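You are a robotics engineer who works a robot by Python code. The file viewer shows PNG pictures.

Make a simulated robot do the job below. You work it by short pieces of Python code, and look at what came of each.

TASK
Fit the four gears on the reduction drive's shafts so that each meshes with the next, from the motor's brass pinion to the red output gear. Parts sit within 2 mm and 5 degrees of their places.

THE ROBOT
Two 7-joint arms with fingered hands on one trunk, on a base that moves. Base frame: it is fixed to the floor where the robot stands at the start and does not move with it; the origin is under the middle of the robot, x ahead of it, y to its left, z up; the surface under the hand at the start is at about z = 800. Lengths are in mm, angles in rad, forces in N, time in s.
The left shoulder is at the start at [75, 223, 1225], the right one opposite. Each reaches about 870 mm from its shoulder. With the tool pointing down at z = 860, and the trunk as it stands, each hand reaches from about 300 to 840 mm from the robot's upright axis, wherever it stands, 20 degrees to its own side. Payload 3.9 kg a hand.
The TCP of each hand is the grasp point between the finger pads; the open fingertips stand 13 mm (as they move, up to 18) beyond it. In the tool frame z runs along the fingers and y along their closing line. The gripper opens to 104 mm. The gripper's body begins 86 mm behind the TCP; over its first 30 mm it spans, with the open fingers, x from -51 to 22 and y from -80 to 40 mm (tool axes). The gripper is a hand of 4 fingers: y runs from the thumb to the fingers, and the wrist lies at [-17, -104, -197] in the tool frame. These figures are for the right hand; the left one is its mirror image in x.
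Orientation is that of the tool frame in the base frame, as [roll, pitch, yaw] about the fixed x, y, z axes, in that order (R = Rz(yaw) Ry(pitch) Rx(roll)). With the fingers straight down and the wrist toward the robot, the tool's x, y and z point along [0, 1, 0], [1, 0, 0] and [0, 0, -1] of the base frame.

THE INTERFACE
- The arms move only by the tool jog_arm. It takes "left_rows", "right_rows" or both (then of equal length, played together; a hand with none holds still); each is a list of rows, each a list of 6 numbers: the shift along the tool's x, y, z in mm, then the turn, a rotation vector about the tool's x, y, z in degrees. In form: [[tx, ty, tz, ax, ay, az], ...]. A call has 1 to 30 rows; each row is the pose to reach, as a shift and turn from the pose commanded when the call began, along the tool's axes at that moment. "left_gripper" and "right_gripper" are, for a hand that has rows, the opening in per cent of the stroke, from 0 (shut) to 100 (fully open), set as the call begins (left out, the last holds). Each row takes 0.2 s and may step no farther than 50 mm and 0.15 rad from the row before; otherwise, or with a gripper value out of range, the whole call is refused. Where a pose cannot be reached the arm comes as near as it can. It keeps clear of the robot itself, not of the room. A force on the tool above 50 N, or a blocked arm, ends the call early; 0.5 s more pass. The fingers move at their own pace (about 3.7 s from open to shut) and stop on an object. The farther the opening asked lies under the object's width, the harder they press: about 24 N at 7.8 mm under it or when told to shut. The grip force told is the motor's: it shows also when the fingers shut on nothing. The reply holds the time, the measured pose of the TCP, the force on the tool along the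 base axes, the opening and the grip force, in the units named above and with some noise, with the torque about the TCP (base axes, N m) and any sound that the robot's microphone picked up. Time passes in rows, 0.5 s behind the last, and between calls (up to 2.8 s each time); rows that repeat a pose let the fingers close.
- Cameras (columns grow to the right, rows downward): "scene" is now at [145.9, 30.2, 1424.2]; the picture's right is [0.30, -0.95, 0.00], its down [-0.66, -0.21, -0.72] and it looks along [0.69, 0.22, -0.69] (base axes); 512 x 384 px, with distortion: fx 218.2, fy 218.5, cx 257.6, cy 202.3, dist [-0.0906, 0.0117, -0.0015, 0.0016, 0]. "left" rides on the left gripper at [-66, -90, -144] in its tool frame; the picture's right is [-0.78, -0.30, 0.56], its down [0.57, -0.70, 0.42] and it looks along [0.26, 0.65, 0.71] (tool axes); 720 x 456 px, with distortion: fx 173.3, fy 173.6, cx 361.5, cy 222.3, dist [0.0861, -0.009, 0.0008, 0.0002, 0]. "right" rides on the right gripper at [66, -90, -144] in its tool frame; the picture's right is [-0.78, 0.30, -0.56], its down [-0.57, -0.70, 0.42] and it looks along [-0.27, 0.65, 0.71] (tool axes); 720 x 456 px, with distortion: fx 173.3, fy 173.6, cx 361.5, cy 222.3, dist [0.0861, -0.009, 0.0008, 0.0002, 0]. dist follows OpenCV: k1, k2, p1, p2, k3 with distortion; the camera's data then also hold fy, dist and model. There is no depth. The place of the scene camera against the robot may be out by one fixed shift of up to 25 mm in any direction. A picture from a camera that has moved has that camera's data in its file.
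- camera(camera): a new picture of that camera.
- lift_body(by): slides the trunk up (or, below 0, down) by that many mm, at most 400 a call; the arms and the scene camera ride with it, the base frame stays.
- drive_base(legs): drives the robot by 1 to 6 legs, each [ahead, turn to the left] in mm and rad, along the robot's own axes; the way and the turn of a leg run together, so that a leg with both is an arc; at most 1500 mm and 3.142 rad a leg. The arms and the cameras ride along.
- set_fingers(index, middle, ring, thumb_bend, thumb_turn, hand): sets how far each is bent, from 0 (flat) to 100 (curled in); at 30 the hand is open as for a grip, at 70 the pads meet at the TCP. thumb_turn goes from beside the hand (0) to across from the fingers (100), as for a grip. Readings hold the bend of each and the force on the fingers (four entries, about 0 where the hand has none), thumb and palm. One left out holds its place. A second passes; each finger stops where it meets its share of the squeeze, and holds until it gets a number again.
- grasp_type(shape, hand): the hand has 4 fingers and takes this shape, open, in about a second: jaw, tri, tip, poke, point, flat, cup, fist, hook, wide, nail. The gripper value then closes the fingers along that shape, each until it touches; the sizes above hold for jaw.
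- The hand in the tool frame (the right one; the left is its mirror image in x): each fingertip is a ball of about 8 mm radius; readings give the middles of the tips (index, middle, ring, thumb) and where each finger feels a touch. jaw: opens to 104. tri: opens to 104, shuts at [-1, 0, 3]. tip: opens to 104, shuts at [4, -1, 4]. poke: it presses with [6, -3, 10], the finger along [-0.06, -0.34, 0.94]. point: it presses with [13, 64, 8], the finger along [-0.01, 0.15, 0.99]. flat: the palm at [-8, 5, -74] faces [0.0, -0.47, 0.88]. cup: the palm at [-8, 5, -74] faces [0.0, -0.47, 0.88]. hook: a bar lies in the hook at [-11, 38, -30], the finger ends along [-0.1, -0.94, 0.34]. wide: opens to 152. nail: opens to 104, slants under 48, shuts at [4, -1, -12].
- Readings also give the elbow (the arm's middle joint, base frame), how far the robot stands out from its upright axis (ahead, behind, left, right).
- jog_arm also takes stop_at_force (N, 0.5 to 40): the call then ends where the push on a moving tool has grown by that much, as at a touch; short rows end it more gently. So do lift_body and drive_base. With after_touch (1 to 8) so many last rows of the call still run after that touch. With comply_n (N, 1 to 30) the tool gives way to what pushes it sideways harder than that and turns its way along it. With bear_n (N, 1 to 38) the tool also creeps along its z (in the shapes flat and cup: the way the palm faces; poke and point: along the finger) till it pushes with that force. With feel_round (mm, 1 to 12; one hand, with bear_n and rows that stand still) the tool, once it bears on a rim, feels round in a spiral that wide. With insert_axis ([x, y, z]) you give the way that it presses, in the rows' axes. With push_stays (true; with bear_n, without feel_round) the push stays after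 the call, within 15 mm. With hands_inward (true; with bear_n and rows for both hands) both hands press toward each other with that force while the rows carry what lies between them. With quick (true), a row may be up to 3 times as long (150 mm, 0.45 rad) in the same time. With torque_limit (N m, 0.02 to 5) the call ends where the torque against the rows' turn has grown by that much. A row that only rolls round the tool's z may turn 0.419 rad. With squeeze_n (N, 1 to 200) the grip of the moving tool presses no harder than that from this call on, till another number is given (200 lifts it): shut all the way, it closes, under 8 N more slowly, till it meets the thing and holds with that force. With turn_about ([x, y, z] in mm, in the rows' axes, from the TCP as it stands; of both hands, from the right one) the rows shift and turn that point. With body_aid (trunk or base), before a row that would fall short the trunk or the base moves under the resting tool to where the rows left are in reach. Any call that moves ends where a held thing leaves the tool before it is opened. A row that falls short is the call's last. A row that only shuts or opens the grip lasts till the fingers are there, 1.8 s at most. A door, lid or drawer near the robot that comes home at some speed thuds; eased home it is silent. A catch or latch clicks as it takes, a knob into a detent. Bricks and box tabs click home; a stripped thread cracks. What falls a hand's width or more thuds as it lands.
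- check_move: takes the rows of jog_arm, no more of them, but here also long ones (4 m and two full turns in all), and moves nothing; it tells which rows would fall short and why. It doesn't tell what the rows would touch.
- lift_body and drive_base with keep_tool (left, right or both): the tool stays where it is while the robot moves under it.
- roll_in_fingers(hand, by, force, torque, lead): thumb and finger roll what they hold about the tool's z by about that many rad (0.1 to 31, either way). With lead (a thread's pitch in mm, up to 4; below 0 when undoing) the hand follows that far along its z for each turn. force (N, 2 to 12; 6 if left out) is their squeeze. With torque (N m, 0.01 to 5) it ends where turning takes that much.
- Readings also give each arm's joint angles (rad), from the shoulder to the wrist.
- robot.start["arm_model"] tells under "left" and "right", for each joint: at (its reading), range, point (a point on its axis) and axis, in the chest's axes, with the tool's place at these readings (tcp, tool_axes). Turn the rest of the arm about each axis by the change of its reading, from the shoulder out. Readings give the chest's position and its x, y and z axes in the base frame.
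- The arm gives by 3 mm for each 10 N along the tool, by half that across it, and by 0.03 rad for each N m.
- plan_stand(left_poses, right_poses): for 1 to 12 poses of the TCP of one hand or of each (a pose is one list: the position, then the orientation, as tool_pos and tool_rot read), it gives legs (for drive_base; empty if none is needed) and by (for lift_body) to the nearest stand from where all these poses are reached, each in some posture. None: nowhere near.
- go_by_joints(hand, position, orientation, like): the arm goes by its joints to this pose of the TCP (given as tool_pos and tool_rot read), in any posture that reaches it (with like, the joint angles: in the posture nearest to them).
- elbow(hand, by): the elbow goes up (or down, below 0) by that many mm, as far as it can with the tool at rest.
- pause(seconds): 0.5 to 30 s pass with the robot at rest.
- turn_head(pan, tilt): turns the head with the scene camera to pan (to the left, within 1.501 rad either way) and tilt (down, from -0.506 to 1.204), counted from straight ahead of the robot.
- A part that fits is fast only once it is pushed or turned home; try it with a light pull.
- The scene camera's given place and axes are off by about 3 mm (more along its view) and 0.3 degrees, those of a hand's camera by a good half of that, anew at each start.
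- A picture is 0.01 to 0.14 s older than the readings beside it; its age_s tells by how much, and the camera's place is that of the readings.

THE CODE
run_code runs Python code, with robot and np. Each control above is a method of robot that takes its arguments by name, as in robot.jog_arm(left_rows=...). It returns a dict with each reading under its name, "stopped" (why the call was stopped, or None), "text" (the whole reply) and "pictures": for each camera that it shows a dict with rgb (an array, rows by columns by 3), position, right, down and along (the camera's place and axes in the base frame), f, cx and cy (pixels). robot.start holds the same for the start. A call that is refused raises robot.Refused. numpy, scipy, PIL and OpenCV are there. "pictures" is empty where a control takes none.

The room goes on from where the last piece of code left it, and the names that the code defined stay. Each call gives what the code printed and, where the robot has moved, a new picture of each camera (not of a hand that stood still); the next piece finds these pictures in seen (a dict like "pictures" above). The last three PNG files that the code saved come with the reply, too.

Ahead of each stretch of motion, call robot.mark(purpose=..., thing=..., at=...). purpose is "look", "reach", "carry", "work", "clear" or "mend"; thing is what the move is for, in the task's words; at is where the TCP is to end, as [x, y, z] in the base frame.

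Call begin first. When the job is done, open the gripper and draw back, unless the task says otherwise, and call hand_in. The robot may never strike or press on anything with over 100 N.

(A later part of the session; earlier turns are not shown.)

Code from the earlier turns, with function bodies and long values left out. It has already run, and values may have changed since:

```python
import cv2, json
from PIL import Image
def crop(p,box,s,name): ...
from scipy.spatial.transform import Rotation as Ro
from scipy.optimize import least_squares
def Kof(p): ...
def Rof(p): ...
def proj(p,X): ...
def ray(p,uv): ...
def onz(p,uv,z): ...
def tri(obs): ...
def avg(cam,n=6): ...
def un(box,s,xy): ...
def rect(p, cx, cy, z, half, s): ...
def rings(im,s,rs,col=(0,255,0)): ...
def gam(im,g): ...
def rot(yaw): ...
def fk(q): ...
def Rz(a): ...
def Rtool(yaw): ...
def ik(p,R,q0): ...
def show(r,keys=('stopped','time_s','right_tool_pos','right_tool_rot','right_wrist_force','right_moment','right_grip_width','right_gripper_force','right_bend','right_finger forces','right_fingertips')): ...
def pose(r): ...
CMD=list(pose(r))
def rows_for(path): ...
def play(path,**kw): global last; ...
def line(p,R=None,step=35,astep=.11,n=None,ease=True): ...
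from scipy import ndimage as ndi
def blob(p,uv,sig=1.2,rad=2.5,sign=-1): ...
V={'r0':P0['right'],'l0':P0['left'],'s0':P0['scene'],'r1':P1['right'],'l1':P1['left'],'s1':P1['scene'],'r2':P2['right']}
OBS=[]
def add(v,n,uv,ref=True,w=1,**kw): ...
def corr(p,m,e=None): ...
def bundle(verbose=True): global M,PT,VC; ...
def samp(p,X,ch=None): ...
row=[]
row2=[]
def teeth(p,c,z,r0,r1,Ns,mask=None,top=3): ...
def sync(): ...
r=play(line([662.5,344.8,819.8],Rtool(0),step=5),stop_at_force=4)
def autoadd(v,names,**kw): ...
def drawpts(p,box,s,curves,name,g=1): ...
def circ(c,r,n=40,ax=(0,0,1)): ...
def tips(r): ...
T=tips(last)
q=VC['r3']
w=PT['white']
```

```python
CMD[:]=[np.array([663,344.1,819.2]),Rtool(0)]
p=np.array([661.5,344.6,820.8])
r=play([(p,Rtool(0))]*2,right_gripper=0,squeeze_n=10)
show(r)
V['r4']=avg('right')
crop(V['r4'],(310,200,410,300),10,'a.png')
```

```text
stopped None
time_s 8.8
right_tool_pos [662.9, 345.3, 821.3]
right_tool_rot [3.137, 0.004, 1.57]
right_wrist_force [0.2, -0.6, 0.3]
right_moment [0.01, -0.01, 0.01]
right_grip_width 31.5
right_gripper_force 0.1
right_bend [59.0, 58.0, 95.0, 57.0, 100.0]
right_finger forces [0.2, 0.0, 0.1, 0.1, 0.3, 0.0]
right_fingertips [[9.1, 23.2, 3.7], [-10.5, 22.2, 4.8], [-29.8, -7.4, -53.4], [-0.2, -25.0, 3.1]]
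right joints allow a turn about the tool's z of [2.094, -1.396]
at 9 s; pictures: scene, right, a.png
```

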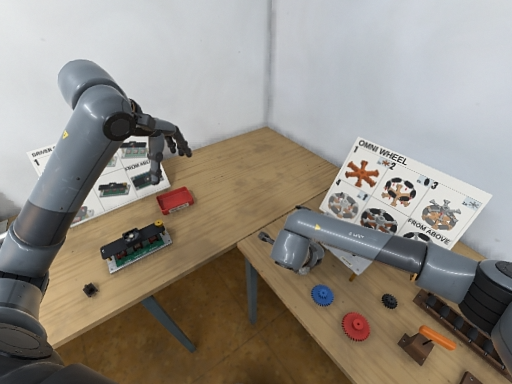

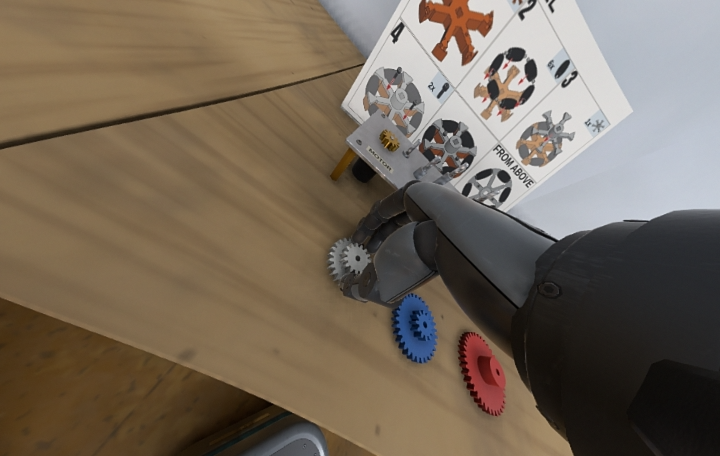

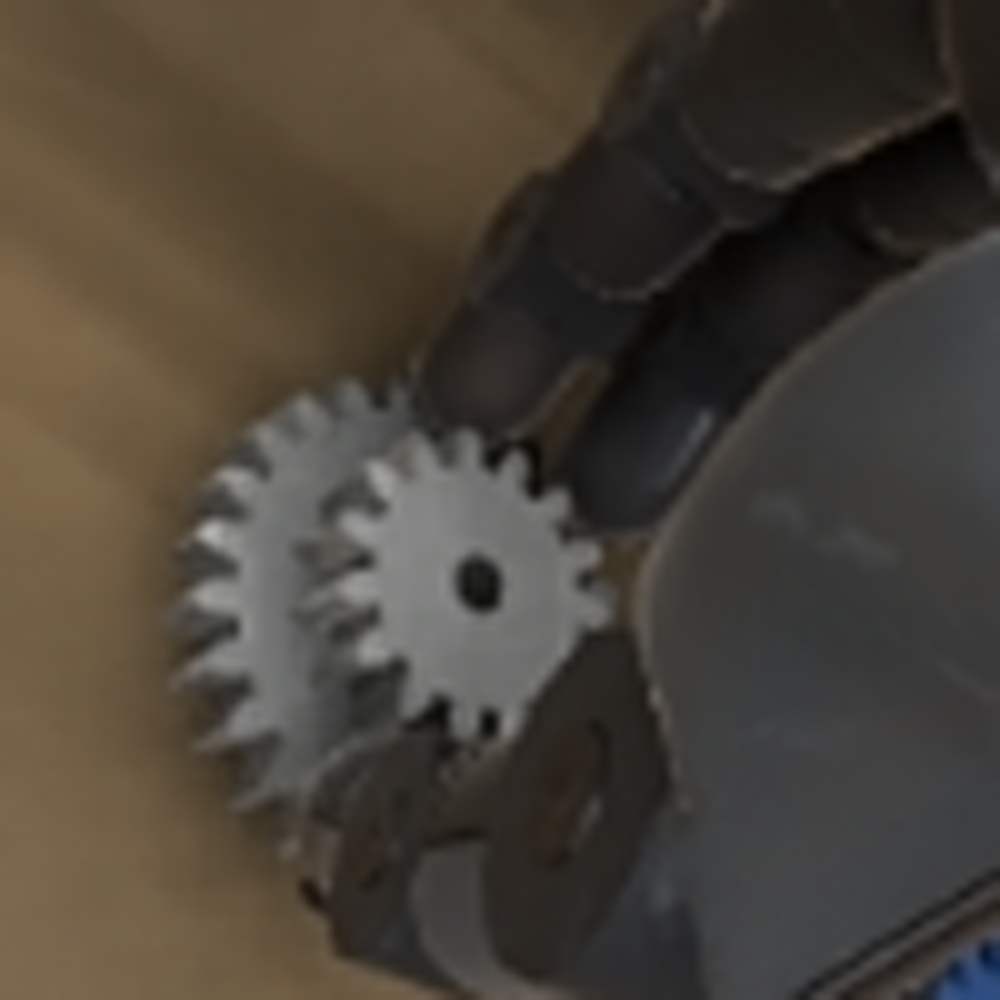

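```python
r=robot.pause(seconds=0.5); last=r; show(r)
V['r4']=avg('right')
crop(V['r4'],(310,200,410,300),10,'a.png')
```

```text
stopped None
time_s 9.3
right_tool_pos [663.0, 345.4, 821.3]
right_tool_rot [3.136, 0.002, 1.57]
right_wrist_force [-0.4, 0.3, -0.1]
right_moment [0.04, -0.01, -0.03]
right_grip_width 28.8
right_gripper_force 5.2
right_bend [58.0, 62.0, 95.0, 57.0, 100.0]
right_finger forces [0.0, 1.1, 0.0, 0.1, 1.1, 0.1]
right_fingertips [[9.1, 23.2, 3.7], [-11.0, 18.0, 3.8], [-29.8, -7.4, -53.4], [-0.2, -25.0, 3.1]]
left_mean force [0.16, -0.39, 0.07]
right_mean force [-0.17, -0.22, 0.32]
right_touch [None, [-7.8, 12.5, 4.5], None, [0.7, -17.9, 3.3]]
at 9 s; pictures: scene, a.png
```

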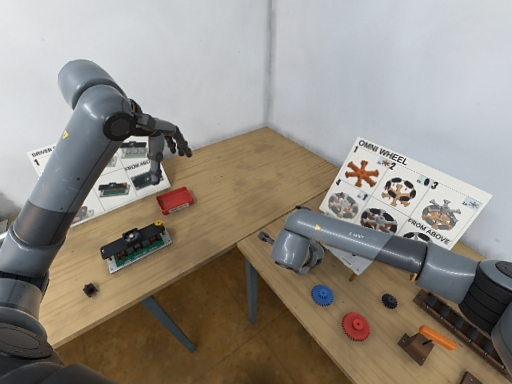

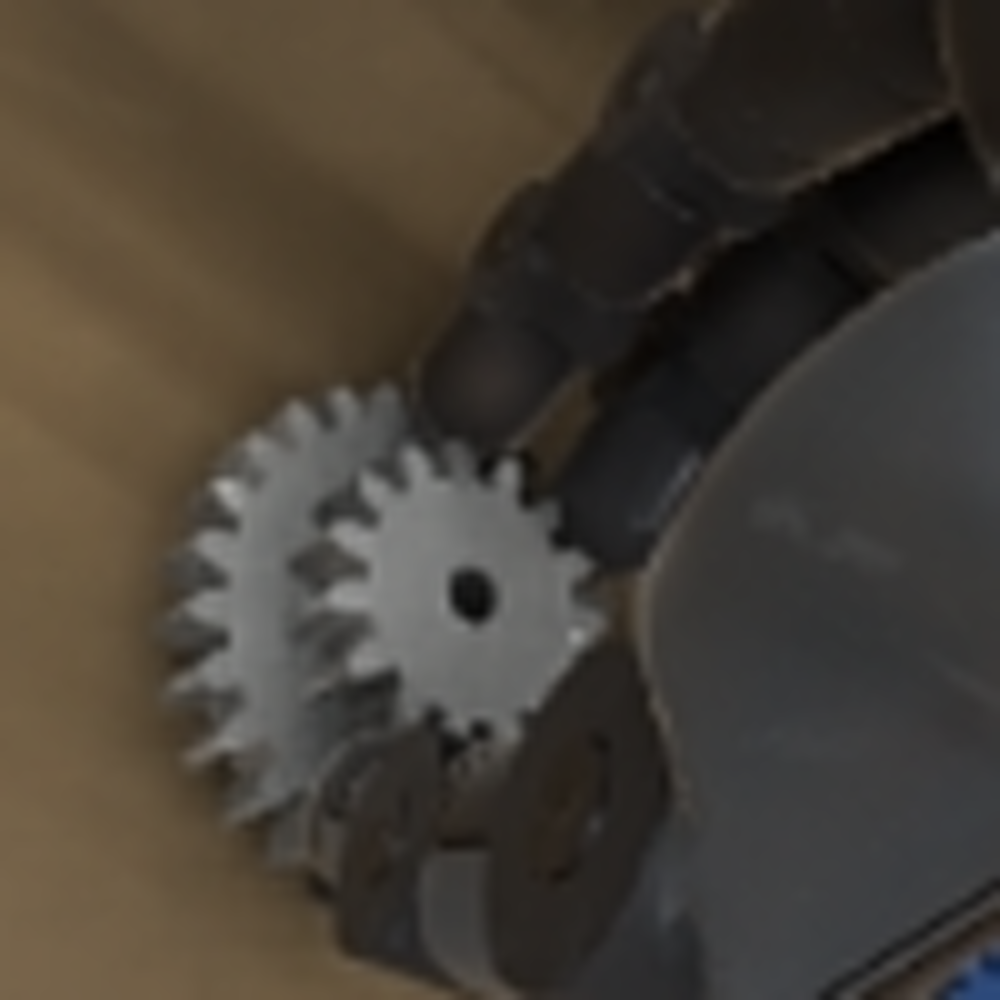

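```python
r=robot.pause(seconds=0.7); last=r; show(r)
V['r4']=avg('right')
crop(V['r4'],(310,200,410,300),10,'a.png')
```

```text
stopped None
time_s 10.0
right_tool_pos [662.9, 345.4, 821.3]
right_tool_rot [3.137, 0.002, 1.57]
right_wrist_force [0.0, -0.3, 0.0]
right_moment [-0.04, 0.01, 0.01]
right_grip_width 27.6
right_gripper_force 7.2
right_bend [60.0, 62.0, 99.0, 58.0, 100.0]
right_finger forces [3.2, 2.3, 0.1, 0.1, 5.8, 0.1]
right_fingertips [[9.8, 21.5, 4.2], [-11.7, 19.0, 2.6], [-30.4, -7.2, -59.4], [-0.5, -23.6, 1.7]]
left_mean force [0.5, -0.05, -0.14]
right_mean force [-0.18, 0.26, 0.41]
right_touch [[8.3, 15.5, 4.8], [-8.9, 13.2, 3.0], None, [-0.4, -15.8, 3.7]]
at 10 s; pictures: scene, a.png
```

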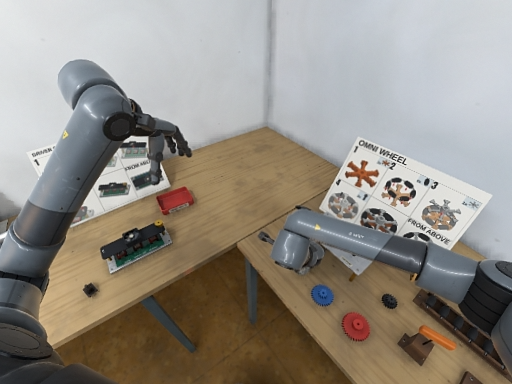

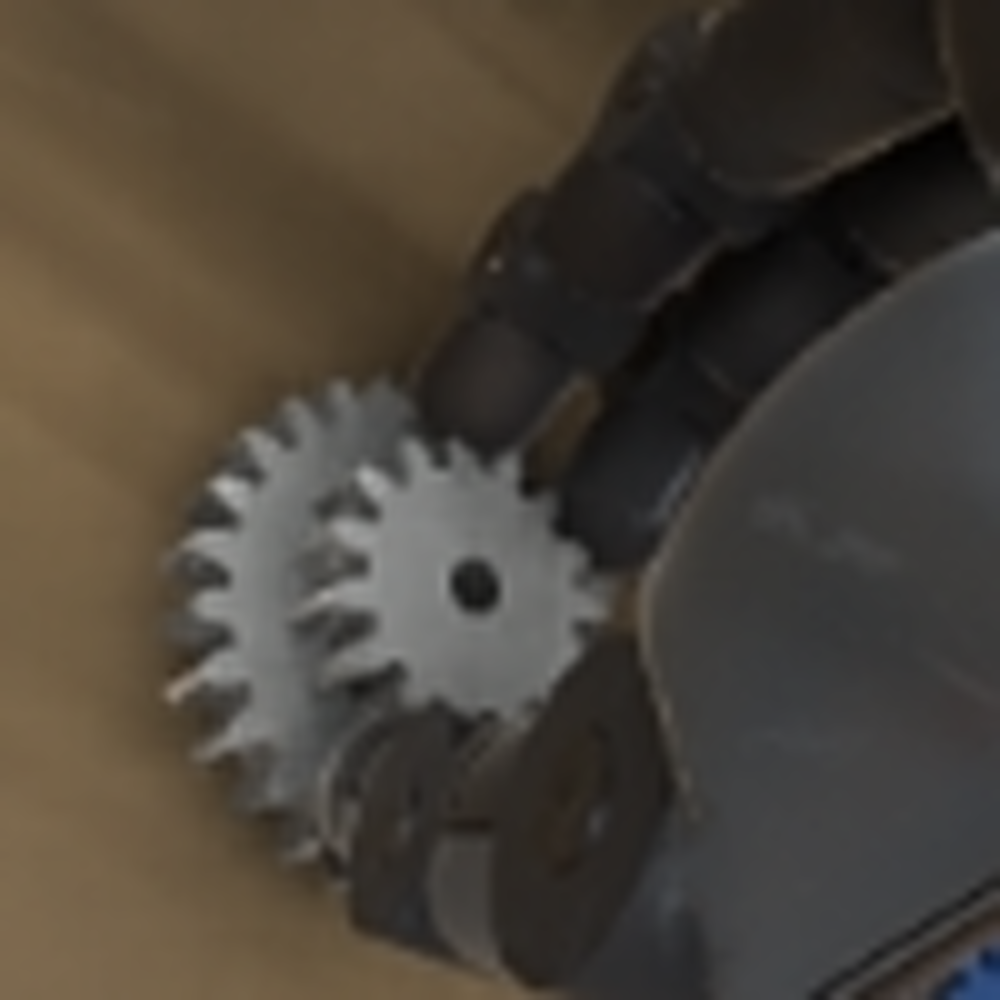

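```python
for k,xy in {'scrFL':(260,370),'scrBL':(481,134),'pin':(563,329),'t1':(812,348),'t2':(993,508),'t3':(1247,566),'c1':(688,477),'c2':(835,625),'c3':(1082,676)}.items(): add('r3',k,un((330,100),9,xy),ref=False,w=1 if len(k)>2 else .4)
for k,xy in {'t1':(450,288),'t2':(643,268),'t3':(927,78),'c1':(415,369),'c2':(618,335),'c3':(882,165)}.items(): add('l1',k,un((520,50),6,xy),ref=False,w=.3)
for k,xy in {'t1':(603,234),'t2':(637,298),'t3':(826,367),'t4':(894,481),'c1':(597,308),'c2':(632,370),'c3':(815,432),'c4':(879,553)}.items(): add('r0',k,un((170,80),9,xy),ref=False,w=.4)
for k,xy in {'t1':(757,420),'c1':(668,500)}.items(): add('r2',k,un((310,135),10,xy),ref=False,w=.4)
add('l0','t4',un((345,140),6,(337,215)),ref=False,w=.4);add('l0','c4',un((345,140),6,(354,245)),ref=False,w=.3)
bundle()
ch=[PT['pin'][:2]]+[(PT['t%d'%i][:2]+PT['c%d'%i][:2])/2 for i in (1,2,3,4)]
print(ch,np.linalg.norm(np.diff(ch,axis=0),axis=1))
```

```text
mount [-0.2  -0.28  0.2   0.8  -0.33 -2.02] [1.05 0.84 1.25 1.67 1.14 1.14] [ 0.19  0.86 -2.08  2.8  -3.58  0.25]
black [770.33 102.24 818.19] [1.05 1.07 1.82] {'r0': 0.25, 'l0': 0.16, 'r1': 0.6}
blue [641.29 243.87 818.46] [0.74 0.84 1.51] {'r0': 0.07, 'l0': 0.13, 'r1': 0.04, 'r2': 0.27, 'r3': 0.23}
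c1 [817.05 350.97 864.4 ] [1.23 1.05 1.66] {'r3': 0.23, 'l1': 1.3, 'r0': 0.51, 'r2': 0.63}
c2 [793.67 325.21 874.06] [1.24 1.07 1.7 ] {'r3': 0.89, 'l1': 1.15, 'r0': 0.45}
c3 [811.54 286.54 885.26] [1.58 1.19 1.74] {'r3': 1.04, 'l1': 1.04, 'r0': 0.94}
c4 [783.68 251.74 887.54] [3.05 1.58 3.34] {'r0': 0.19, 'l0': 0.4}
k1 [746.94 280.44 799.18] [0.88 0.96 1.61] {'r0': 0.04, 'l0': 0.21, 'r1': 0.09, 'l1': 0.1}
k2 [672.23 192.14 800.07] [0.79 0.91 1.57] {'r0': 0.11, 'l0': 0.1, 'r1': 0.1, 'r2': 0.12}
k3 [629.51 296.32 800.66] [0.72 0.83 1.55] {'r0': 0.12, 'r1': 0.09, 'l1': 0.38, 'r2': 0.1, 'r3': 0.13}
k4 [559.77 272.02 800.29] [0.7  0.79 1.51] {'r0': 0.16, 'l0': 0.17, 'r2': 0.21, 'r3': 0.17}
pin [798.13 382.19 874.74] [0.91 0.98 1.57] {'r0': 0.06, 'r1': 0.06, 'l1': 0.13, 'r2': 0.09, 'r3': 0.05}
red [639.86 129.97 822.43] [0.78 0.88 1.51] {'r0': 0.02, 'l0': 0.08, 'r1': 0.09, 'r2': 0.22, 'r3': 0.17}
scrBL [858.23 404.62 863.04] [0.97 1.04 1.6 ] {'r0': 0.11, 'l0': 0.24, 'r1': 0.25, 'l1': 0.09, 'r2': 0.1, 'r3': 0.1}
scrBR [845.89 209.23 863.43] [1.58 1.1  2.  ] {'r0': 0.12, 'l0': 0.13}
scrFL [758.07 410.76 863.05] [0.85 0.94 1.57] {'r0': 0.15, 'l0': 0.11, 'r1': 0.27, 'l1': 0.14, 'r2': 0.25, 'r3': 0.09}
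scrFR [745.68 215.62 863.25] [1.16 0.98 1.86] {'r0': 0.1, 'l0': 0.12}
t1 [817.81 350.39 887.61] [1.21 1.07 1.64] {'r3': 1.19, 'l1': 0.33, 'r0': 0.6, 'r2': 0.55}
t2 [793.71 326.02 896.9 ] [1.33 1.08 1.67] {'r3': 1.04, 'l1': 1.47, 'r0': 0.45}
t3 [811.15 288.1  908.56] [1.13 1.1  1.6 ] {'r3': 0.32, 'l1': 0.23, 'r0': 1.51}
t4 [782.05 251.19 913.7 ] [2.36 1.29 2.59] {'r0': 0.01, 'l0': 0.01}
white [662.79 344.07 818.35] [0.74 0.84 1.54] {'r0': 0.05, 'l0': 0.11, 'r1': 0.2, 'l1': 0.32, 'r2': 0.05, 'r3': 0.1}
[array([798.13, 382.19]), array([817.43, 350.68]), array([793.69, 325.61]), array([811.34, 287.32]), array([782.87, 251.46])] [36.94 34.53 42.17 45.79]
at 10 s; pictures: none, as the robot has not moved
```

```python
def bez(ctrl,R1=None,step=28,astep=.1):
    from math import comb
    p0,R0=CMD;R1=R0 if R1 is None else R1
    C=np.array([p0]+[np.array(c,float) for c in ctrl]);k=len(C)-1
    t=np.linspace(0,1,400);B=np.stack([comb(k,i)*t**i*(1-t)**(k-i) for i in range(k+1)],1)@C
    s=np.r_[0,np.cumsum(np.linalg.norm(np.diff(B,axis=0),axis=1))]
    rv=Ro.from_matrix(R0.T@R1).as_rotvec()
    n=min(30,int(np.ceil(max(s[-1]/step,np.linalg.norm(rv)/astep*1.3)*1.4)))
    u=np.arange(1,n+1)/n;u=.25*u+.75*(3*u*u-2*u**3)
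    return [(np.array([np.interp(a*s[-1],s,B[:,j]) for j in range(3)]),R0@Ro.from_rotvec(rv*np.clip((a-.12)/.8,0,1)).as_matrix()) for a in u]
robot.mark(purpose='carry',thing='white gear',at=[817,352,886])
path=bez([[661.5,344.6,930],[700,346,955],[817,351,945]],Rtool(-0.1))
print(np.array([p for p,R in path]))
r=play(path);show(r)
V['r5']=avg('right');V['l5']=avg('left')
crop(V['r5'],(290,200,430,340),8,'a.png')
crop(V['l5'],(520,20,720,170),6,'b.png')
```

```text
[[661.57 344.6  828.5 ]
 [662.03 344.62 841.63]
 [663.53 344.68 859.16]
 [667.2  344.81 879.89]
 [674.96 345.11 902.05]
 [689.35 345.68 922.37]
 [710.42 346.53 936.48]
 [734.29 347.52 943.72]
 [757.63 348.49 946.52]
 [778.66 349.37 947.  ]
 [796.23 350.12 946.44]
 [809.33 350.67 945.61]
 [817.   351.   945.  ]]
stopped None
time_s 13.0
right_tool_pos [820.7, 348.2, 944.3]
right_tool_rot [-3.137, 0.004, 1.468]
right_wrist_force [0.1, -0.2, 0.2]
right_moment [-0.02, 0.03, 0.01]
right_grip_width 25.9
right_gripper_force 6.7
right_bend [60.0, 62.0, 100.0, 60.0, 100.0]
right_finger forces [3.1, 2.4, 0.1, 0.1, 5.5, 0.0]
right_fingertips [[9.8, 21.5, 4.2], [-10.5, 17.7, 4.3], [-30.1, -5.4, -63.3], [-0.3, -22.6, 3.5]]
right_touch [[8.7, 15.0, 4.6], [-8.7, 13.1, 4.4], None, [0.2, -16.2, 4.3]]
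right joints allow a turn about the tool's z of [1.047, -1.222]
at 13 s; pictures: scene, right, a.png, b.png
```

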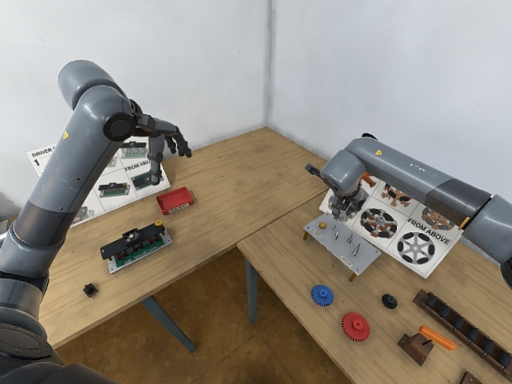

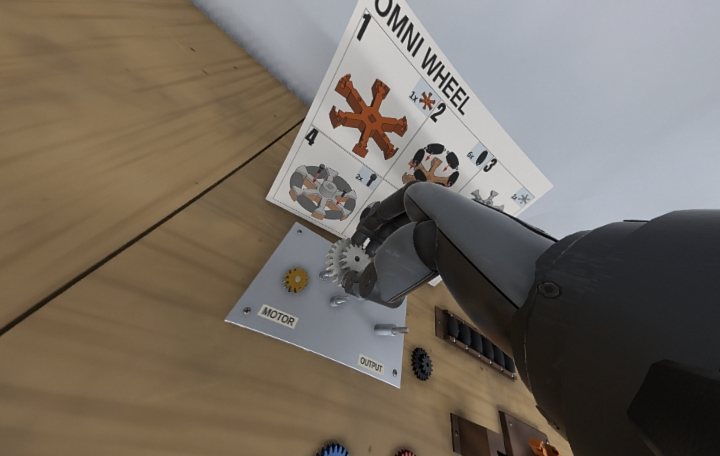

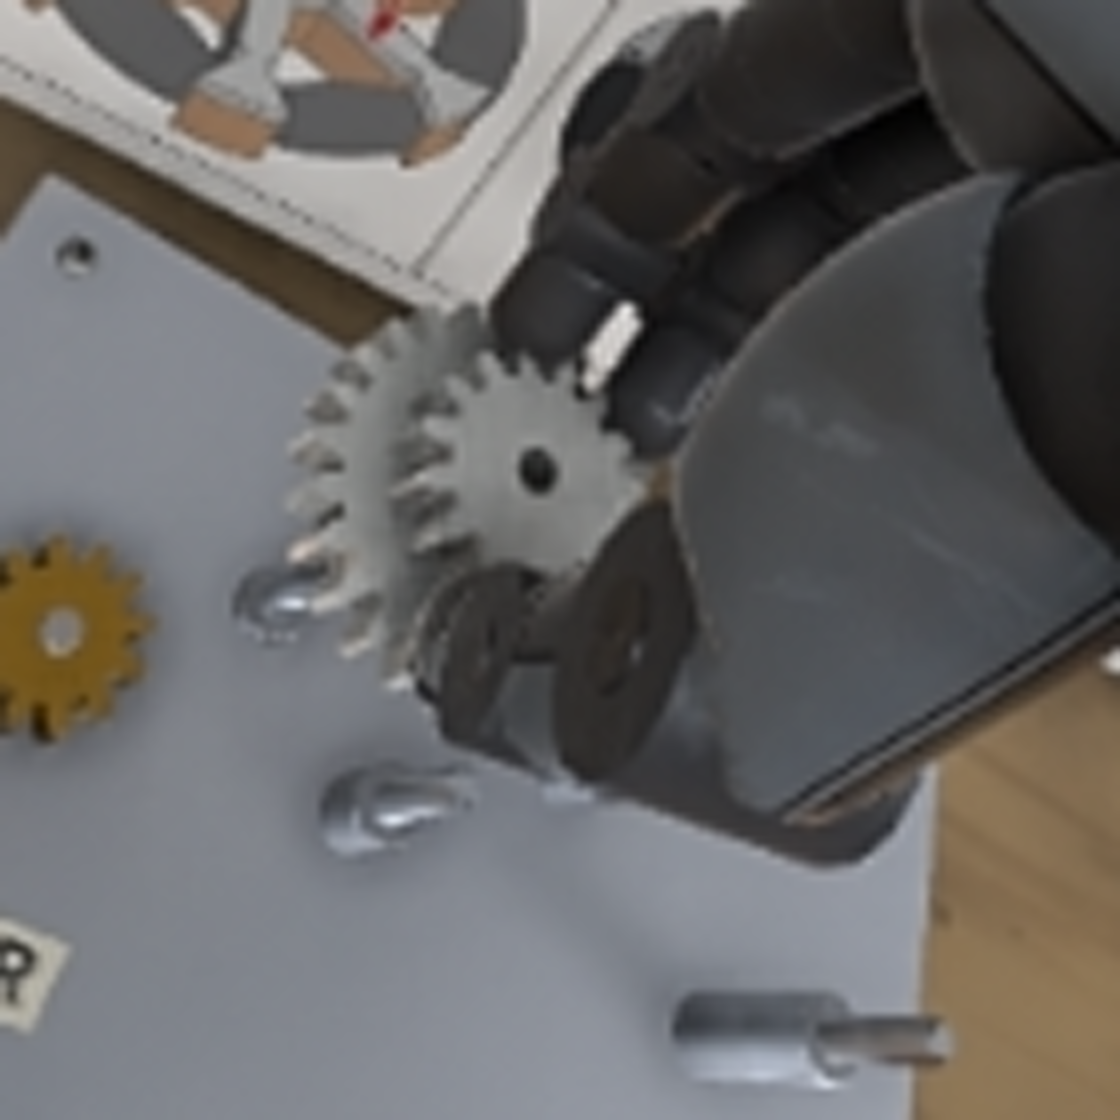

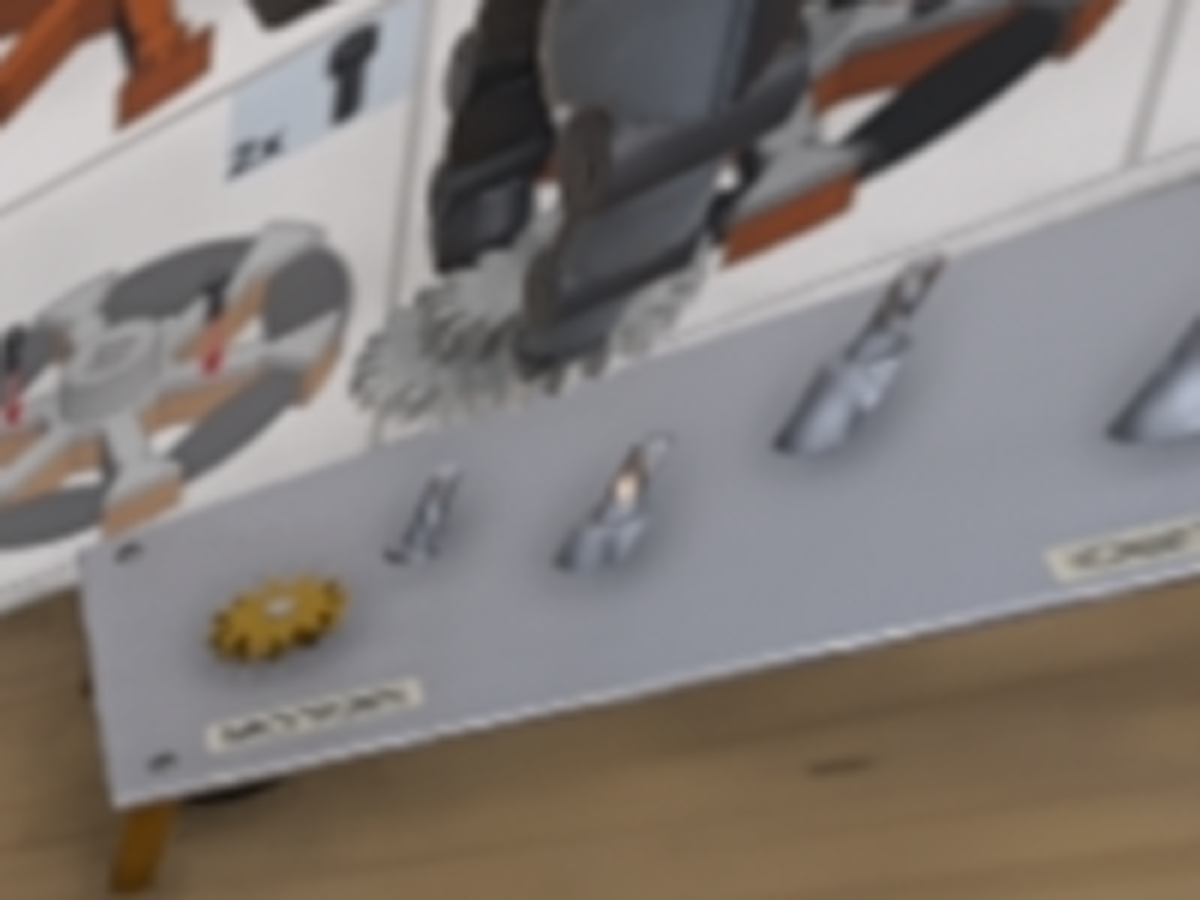

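```python
for k,xy in {'scrBL':(76,254),'pin':(61,629)}.items(): add('r5',k,un((290,200),8,xy),ref=False)
autoadd('r5',['scrFL','scrFR'],sig=1.8)
bundle(False)
SH={1:np.array([817.3,351.]),2:np.array([793.7,325.6]),3:np.array([811.3,288.]),4:np.array([783,251.5])}
ZP=862.3
def shaftcurves():
    cs=[]
    for i,s in SH.items():
        zc=ZP+2+10*(i-1)
        cs+=[(circ([*s,ZP],5.5,16),(255,0,0)),(circ([*s,zc],5.5,16),(0,255,0)),(circ([*s,zc+21],2.8,10),(255,255,0))]
    return cs
_=drawpts(VC['r5'],(275,255,415,345),11,shaftcurves(),'a.png')
_=drawpts(VC['r3'],(370,120,480,200),12,shaftcurves(),'b.png')
crop(V['r5'],(235,295,405,385),8,'c.png')
print([(o[1],o[2]) for o in OBS if o[0]=='r5'])
```

```text
scrFL [247.95 312.44] [-1.   -2.29]
scrFR [395.56 374.02] [-1.21 -2.17]
mount [-0.48 -0.54  1.18 -0.58 -1.19 -0.52] [1.03 0.84 1.25 1.46 1.17 1.02] [-0.12  0.39 -1.41  3.53 -3.2   1.63]
[('scrBL', array([299.06, 231.31])), ('pin', array([297.19, 278.19])), ('scrFL', array([246.95, 310.15])), ('scrFR', array([394.35, 371.85]))]
at 13 s; pictures: a.png, b.png, c.png
```

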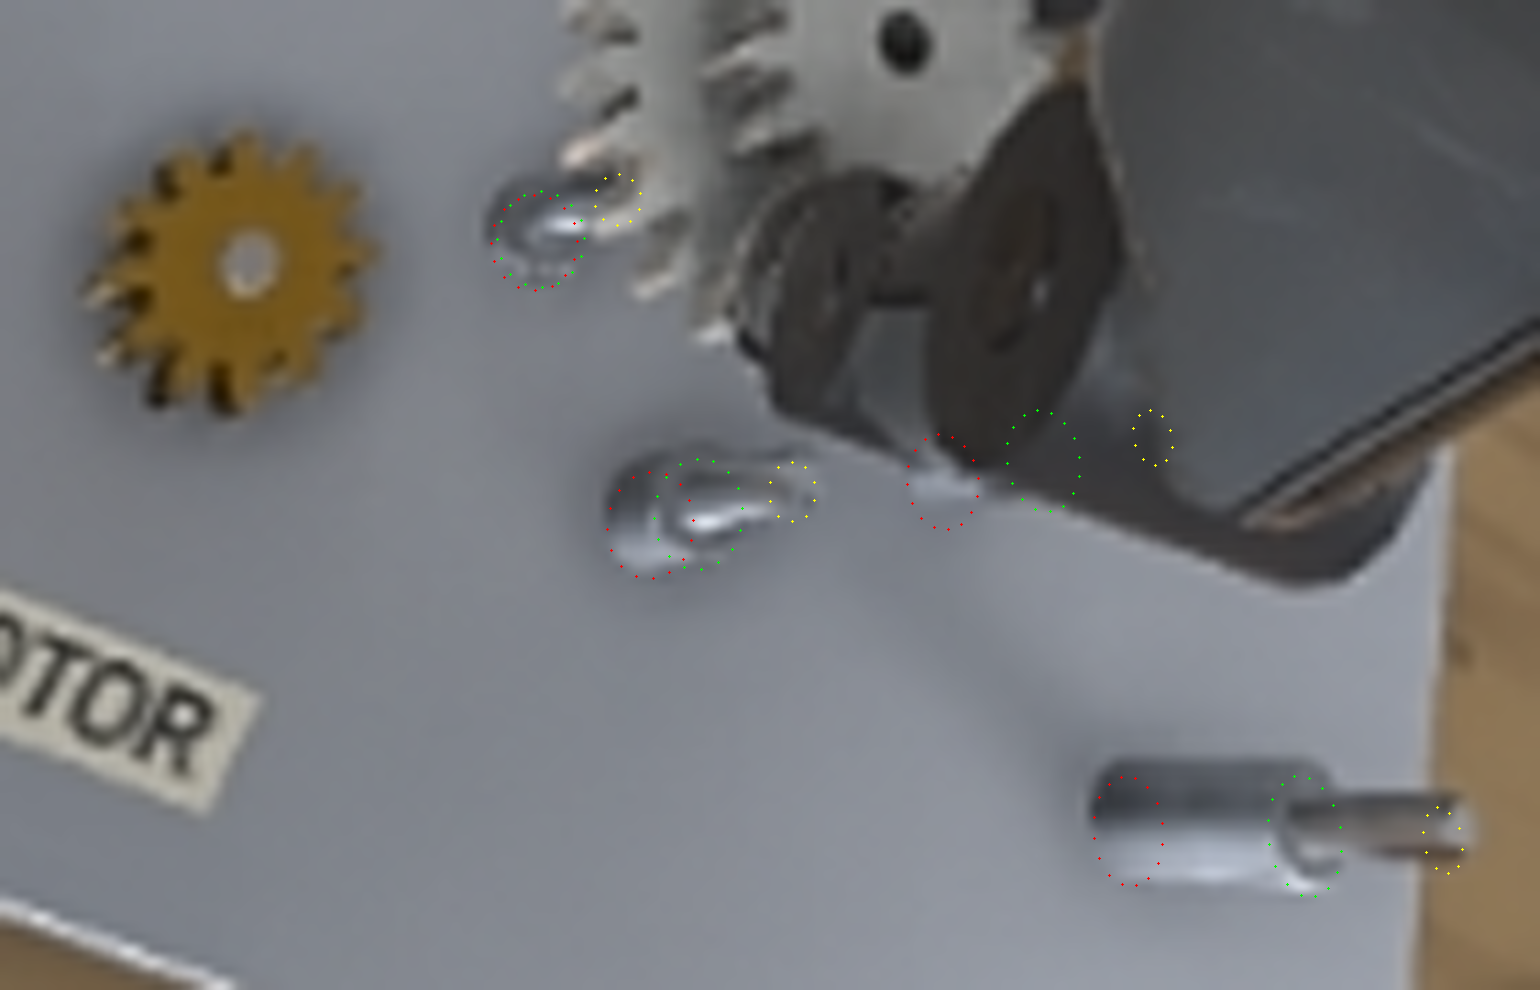

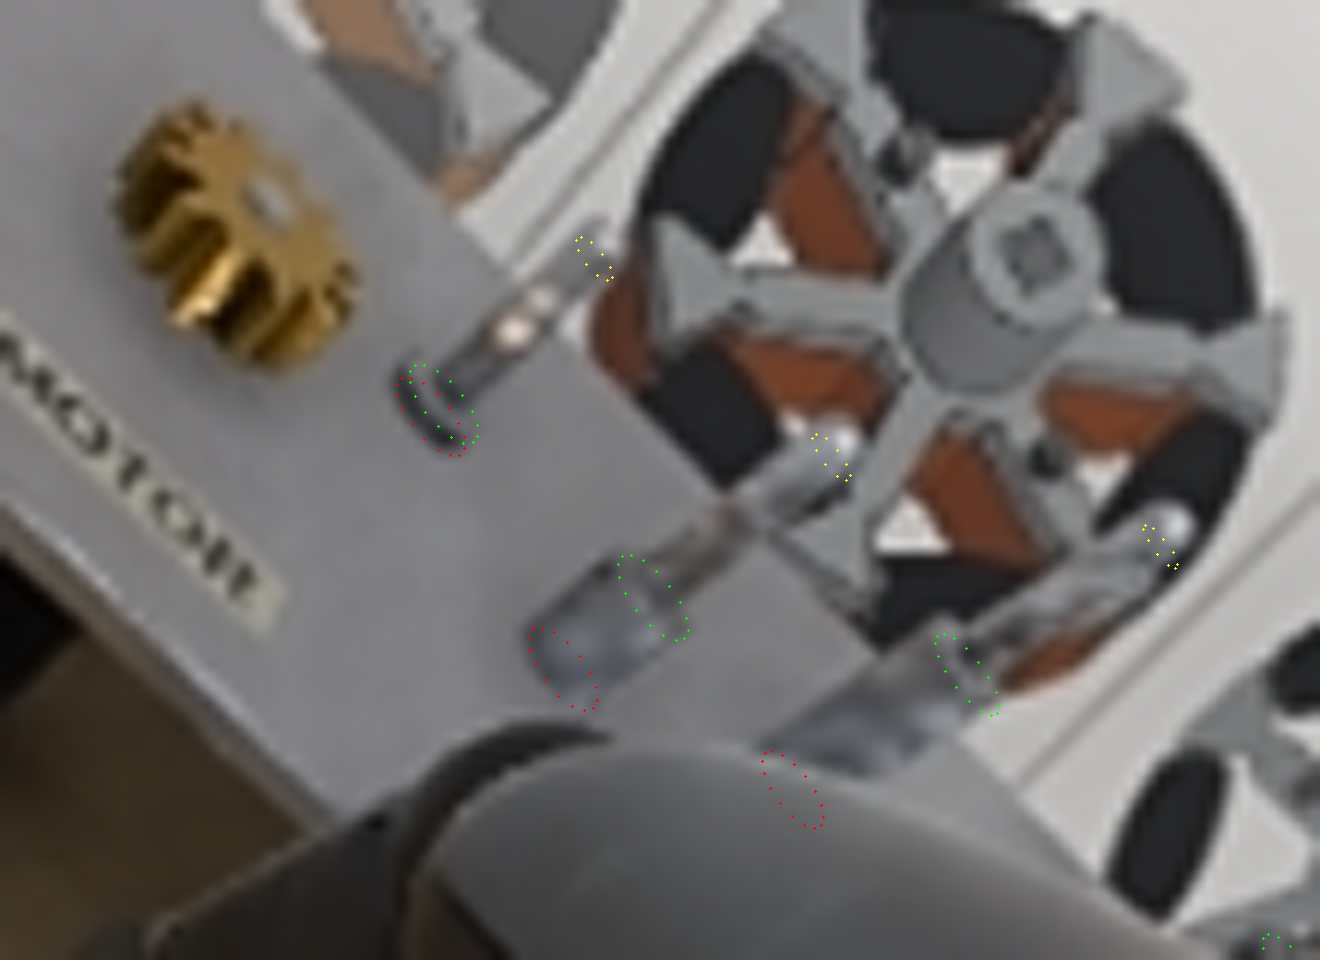

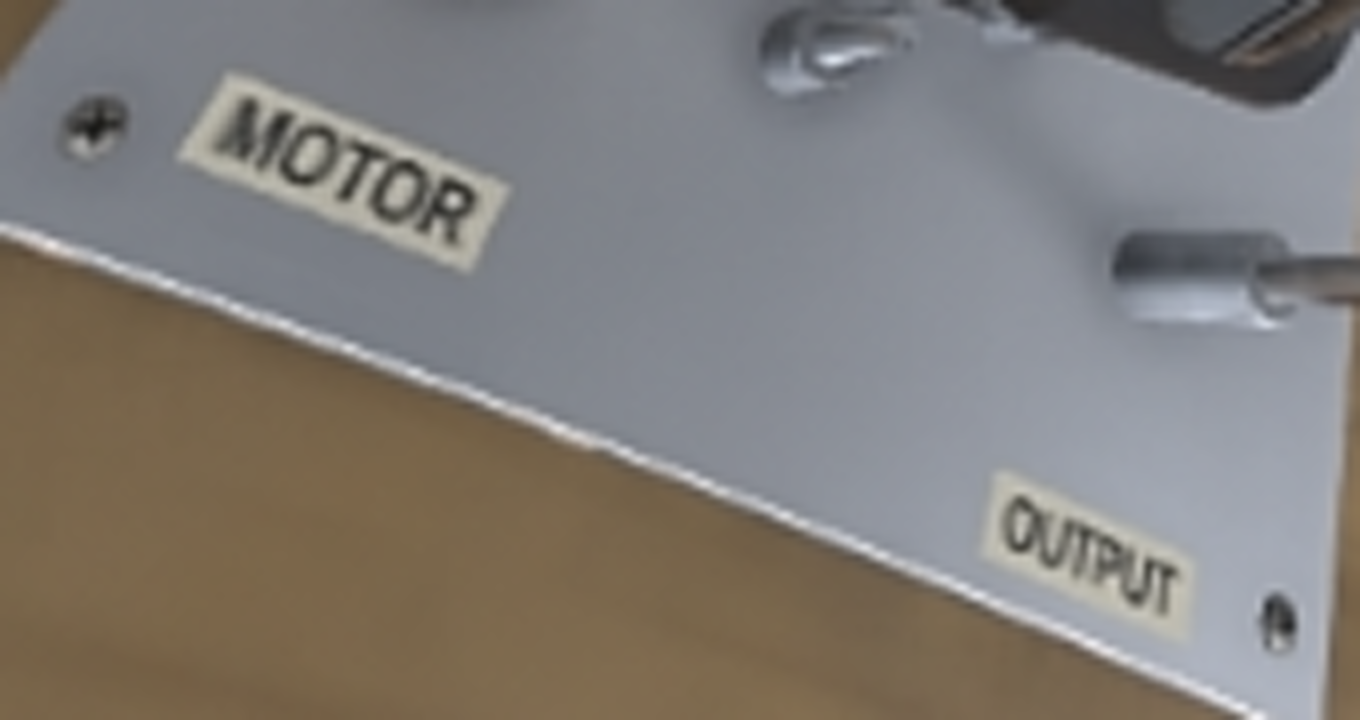

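```python
for k,xy in {'scrFL':(96,126),'scrFR':(1278,621)}.items(): add('r5',k,un((235,295),8,xy),ref=False)
for k,xy in {'c1':(538,227),'c2':(699,503),'t2':(801,480),'c4':(1305,824),'t4':(1457,826)}.items(): add('r5',k,un((275,255),11,xy),ref=False,w=.6)
for k,xy in {'c1':(443,402),'c2':(650,594),'c3':(965,668),'t1':(606,243),'t2':(842,438),'t3':(1176,524)}.items(): add('r3',k,un((370,120),12,xy),ref=False,w=.5)
def bundle(verbose=True,dist=None):
    global M,PT,VC,EV
    names=sorted({o[1] for o in OBS if sum(a[1]==o[1] for a in OBS)>1});views=sorted({o[0] for o in OBS})
    X0=[tri([(V[o[0]],o[2]) for o in OBS if o[1]==n])[0] for n in names]
    by={v:[o for o in OBS if o[0]==v and o[1] in names] for v in views}
    def unpack(x):
        m={'r':x[:6],'l':x[6:12],'s':x[12:18]};e=x[18:18+6*len(views)].reshape(-1,6);X=x[18+6*len(views):].reshape(-1,3);return m,e,X
    def f(x):
        m,e,X=unpack(x);res=[];D=dict(zip(names,X))
        for i,v in enumerate(views):
            q=corr(V[v],m[v[0]],e[i]);o=by[v]
            res.append(((proj(q,X[[names.index(a[1]) for a in o]])-np.array([a[2] for a in o]))*np.array([a[3] for a in o])[:,None]/.15).ravel())
        sg=np.array([1.5,1.5,2.5,3,3,3])
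        res+= [m['r']/sg,m['l']/sg,m['s']/np.array([12,12,12,6,6,6]),(e/np.array([.8,.8,.8,2,2,2])).ravel()]
        for i in range(1,5):
            res.append((D['t%d'%i]-D['c%d'%i])[:2]/.05)
            if i>1: res.append([(D['c%d'%i][2]-D['c1'][2]-10*(i-1))/.5])
        res.append([(D[k][2]-D['scrFL'][2])/.1 for k in ['scrFR','scrBL','scrBR']]+[(D[k][2]-D['k1'][2])/.2 for k in ['k2','k3','k4']]+[(D[k][2]-D['white'][2])/.2 for k in ['blue','black']])
        if dist:
            ch=np.array([D[k][:2] for k in ['pin','c1','c2','c3','c4']]);d=np.linalg.norm(np.diff(ch,axis=0),axis=1)
            res.append((d[:len(dist)]-dist)/.2)
        return np.concatenate(res)
    s=least_squares(f,np.r_[np.zeros(18+6*len(views)),np.ravel(X0)],loss='soft_l1',f_scale=2)
    M,e,X=unpack(s.x);PT=dict(zip(names,X));VC={v:corr(V[v],M[v[0]],e[i]) for i,v in enumerate(views)};EV=dict(zip(views,e))
    print('mount',M['r'],M['l']);print(EV)
    if verbose:
        for n in names: print(n,PT[n],{o[0]:float(np.round(np.linalg.norm(proj(VC[o[0]],PT[n])[0]-o[2]),2)) for o in OBS if o[1]==n})
    ch=np.array([PT[k][:2] for k in ['pin','c1','c2','c3','c4']]);print('dist',np.linalg.norm(np.diff(ch,axis=0),axis=1))
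bundle()
print('pin',teeth(VC['r5'],PT['pin'],873,10.5,13,range(8,16)))
crop(gam(V['r5']['rgb'],.5),(400,340,445,390),14,'a.png')
```

```text
mount [ 0.35  0.16  1.22 -1.32 -0.18 -1.29] [-0.06  0.79 -1.92  1.95 -2.84  1.61]
{'l0': array([ 0.09,  0.1 , -0.18, -0.68, -0.98,  0.56]), 'l1': array([-0.11,  0.12, -0.01,  1.61, -0.19,  0.14]), 'r0': array([ 0.34,  0.  , -0.23, -0.92, -0.91,  1.27]), 'r1': array([ 0.06,  0.74,  0.63,  0.53,  0.06, -0.15]), 'r2': array([-0.4 , -0.51, -0.55, -0.12,  0.02, -0.63]), 'r3': array([-0.2 , -1.08,  0.29, -1.02,  2.82, -0.73]), 'r5': array([ 0.3 ,  0.86,  0.  ,  0.92, -1.72, -0.29])}
black [772.72 101.62 817.2 ] {'r0': 0.22, 'l0': 0.09, 'r1': 0.36}
blue [642.97 243.49 817.19] {'r0': 0.08, 'l0': 0.12, 'r1': 0.04, 'r2': 0.22, 'r3': 0.23}
c1 [818.44 350.64 863.83] {'l1': 1.59, 'r0': 0.36, 'r2': 0.55, 'r5': 0.26, 'r3': 0.2}
c2 [794.45 325.3  874.21] {'l1': 0.73, 'r0': 0.38, 'r5': 0.11, 'r3': 0.09}
c3 [813.31 287.17 884.07] {'l1': 2.27, 'r0': 0.72, 'r3': 0.19}
c4 [783.89 250.14 893.35] {'r0': 1.56, 'l0': 1.01, 'r5': 0.07}
k1 [748.28 280.46 798.89] {'r0': 0.23, 'l0': 0.23, 'r1': 0.07, 'l1': 0.1}
k2 [674.06 191.73 798.87] {'r0': 0.05, 'l0': 0.14, 'r1': 0.12, 'r2': 0.1}
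k3 [631.15 295.83 798.99] {'r0': 0.12, 'r1': 0.04, 'l1': 0.2, 'r2': 0.08, 'r3': 0.15}
k4 [561.16 271.52 798.89] {'r0': 0.11, 'l0': 0.09, 'r2': 0.2, 'r3': 0.17}
pin [799.73 382.44 874.08] {'r0': 0.1, 'r1': 0.22, 'l1': 0.12, 'r2': 0.08, 'r3': 0.03, 'r5': 0.05}
red [641.83 129.23 820.89] {'r0': 0.09, 'l0': 0.07, 'r1': 0.02, 'r2': 0.08, 'r3': 0.15}
scrBL [859.71 405.08 862.48] {'r0': 0.14, 'l0': 0.23, 'r1': 0.08, 'l1': 0.12, 'r2': 0.04, 'r3': 0.09, 'r5': 0.11}
scrBR [848.49 209.2  862.46] {'r0': 0.16, 'l0': 0.14}
scrFL [759.49 410.98 862.46] {'r0': 0.1, 'l0': 0.1, 'r1': 0.14, 'l1': 0.08, 'r2': 0.27, 'r3': 0.13, 'r5': 0.04}
scrFR [747.29 215.54 862.45] {'r0': 0.22, 'l0': 0.06, 'r5': 0.12}
t1 [818.44 350.63 886.95] {'l1': 0.66, 'r0': 0.48, 'r2': 0.34, 'r3': 0.09}
t2 [794.45 325.31 896.78] {'l1': 2.6, 'r0': 0.39, 'r5': 0.32, 'r3': 0.28}
t3 [813.32 287.19 906.8 ] {'l1': 0.77, 'r0': 0.97, 'r3': 0.35}
t4 [783.89 250.14 916.18] {'r0': 0.93, 'l0': 0.9, 'r5': 0.37}
white [664.31 343.95 817.2 ] {'r0': 0.04, 'l0': 0.16, 'r1': 0.12, 'l1': 0.43, 'r2': 0.03, 'r3': 0.11}
dist [36.89 34.9  42.54 47.3 ]
pin [(11, np.float64(4.0), np.float64(-15.07)), (12, np.float64(3.1), np.float64(-2.04)), (13, np.float64(1.1), np.float64(7.53))]
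at 13 s; pictures: a.png
```

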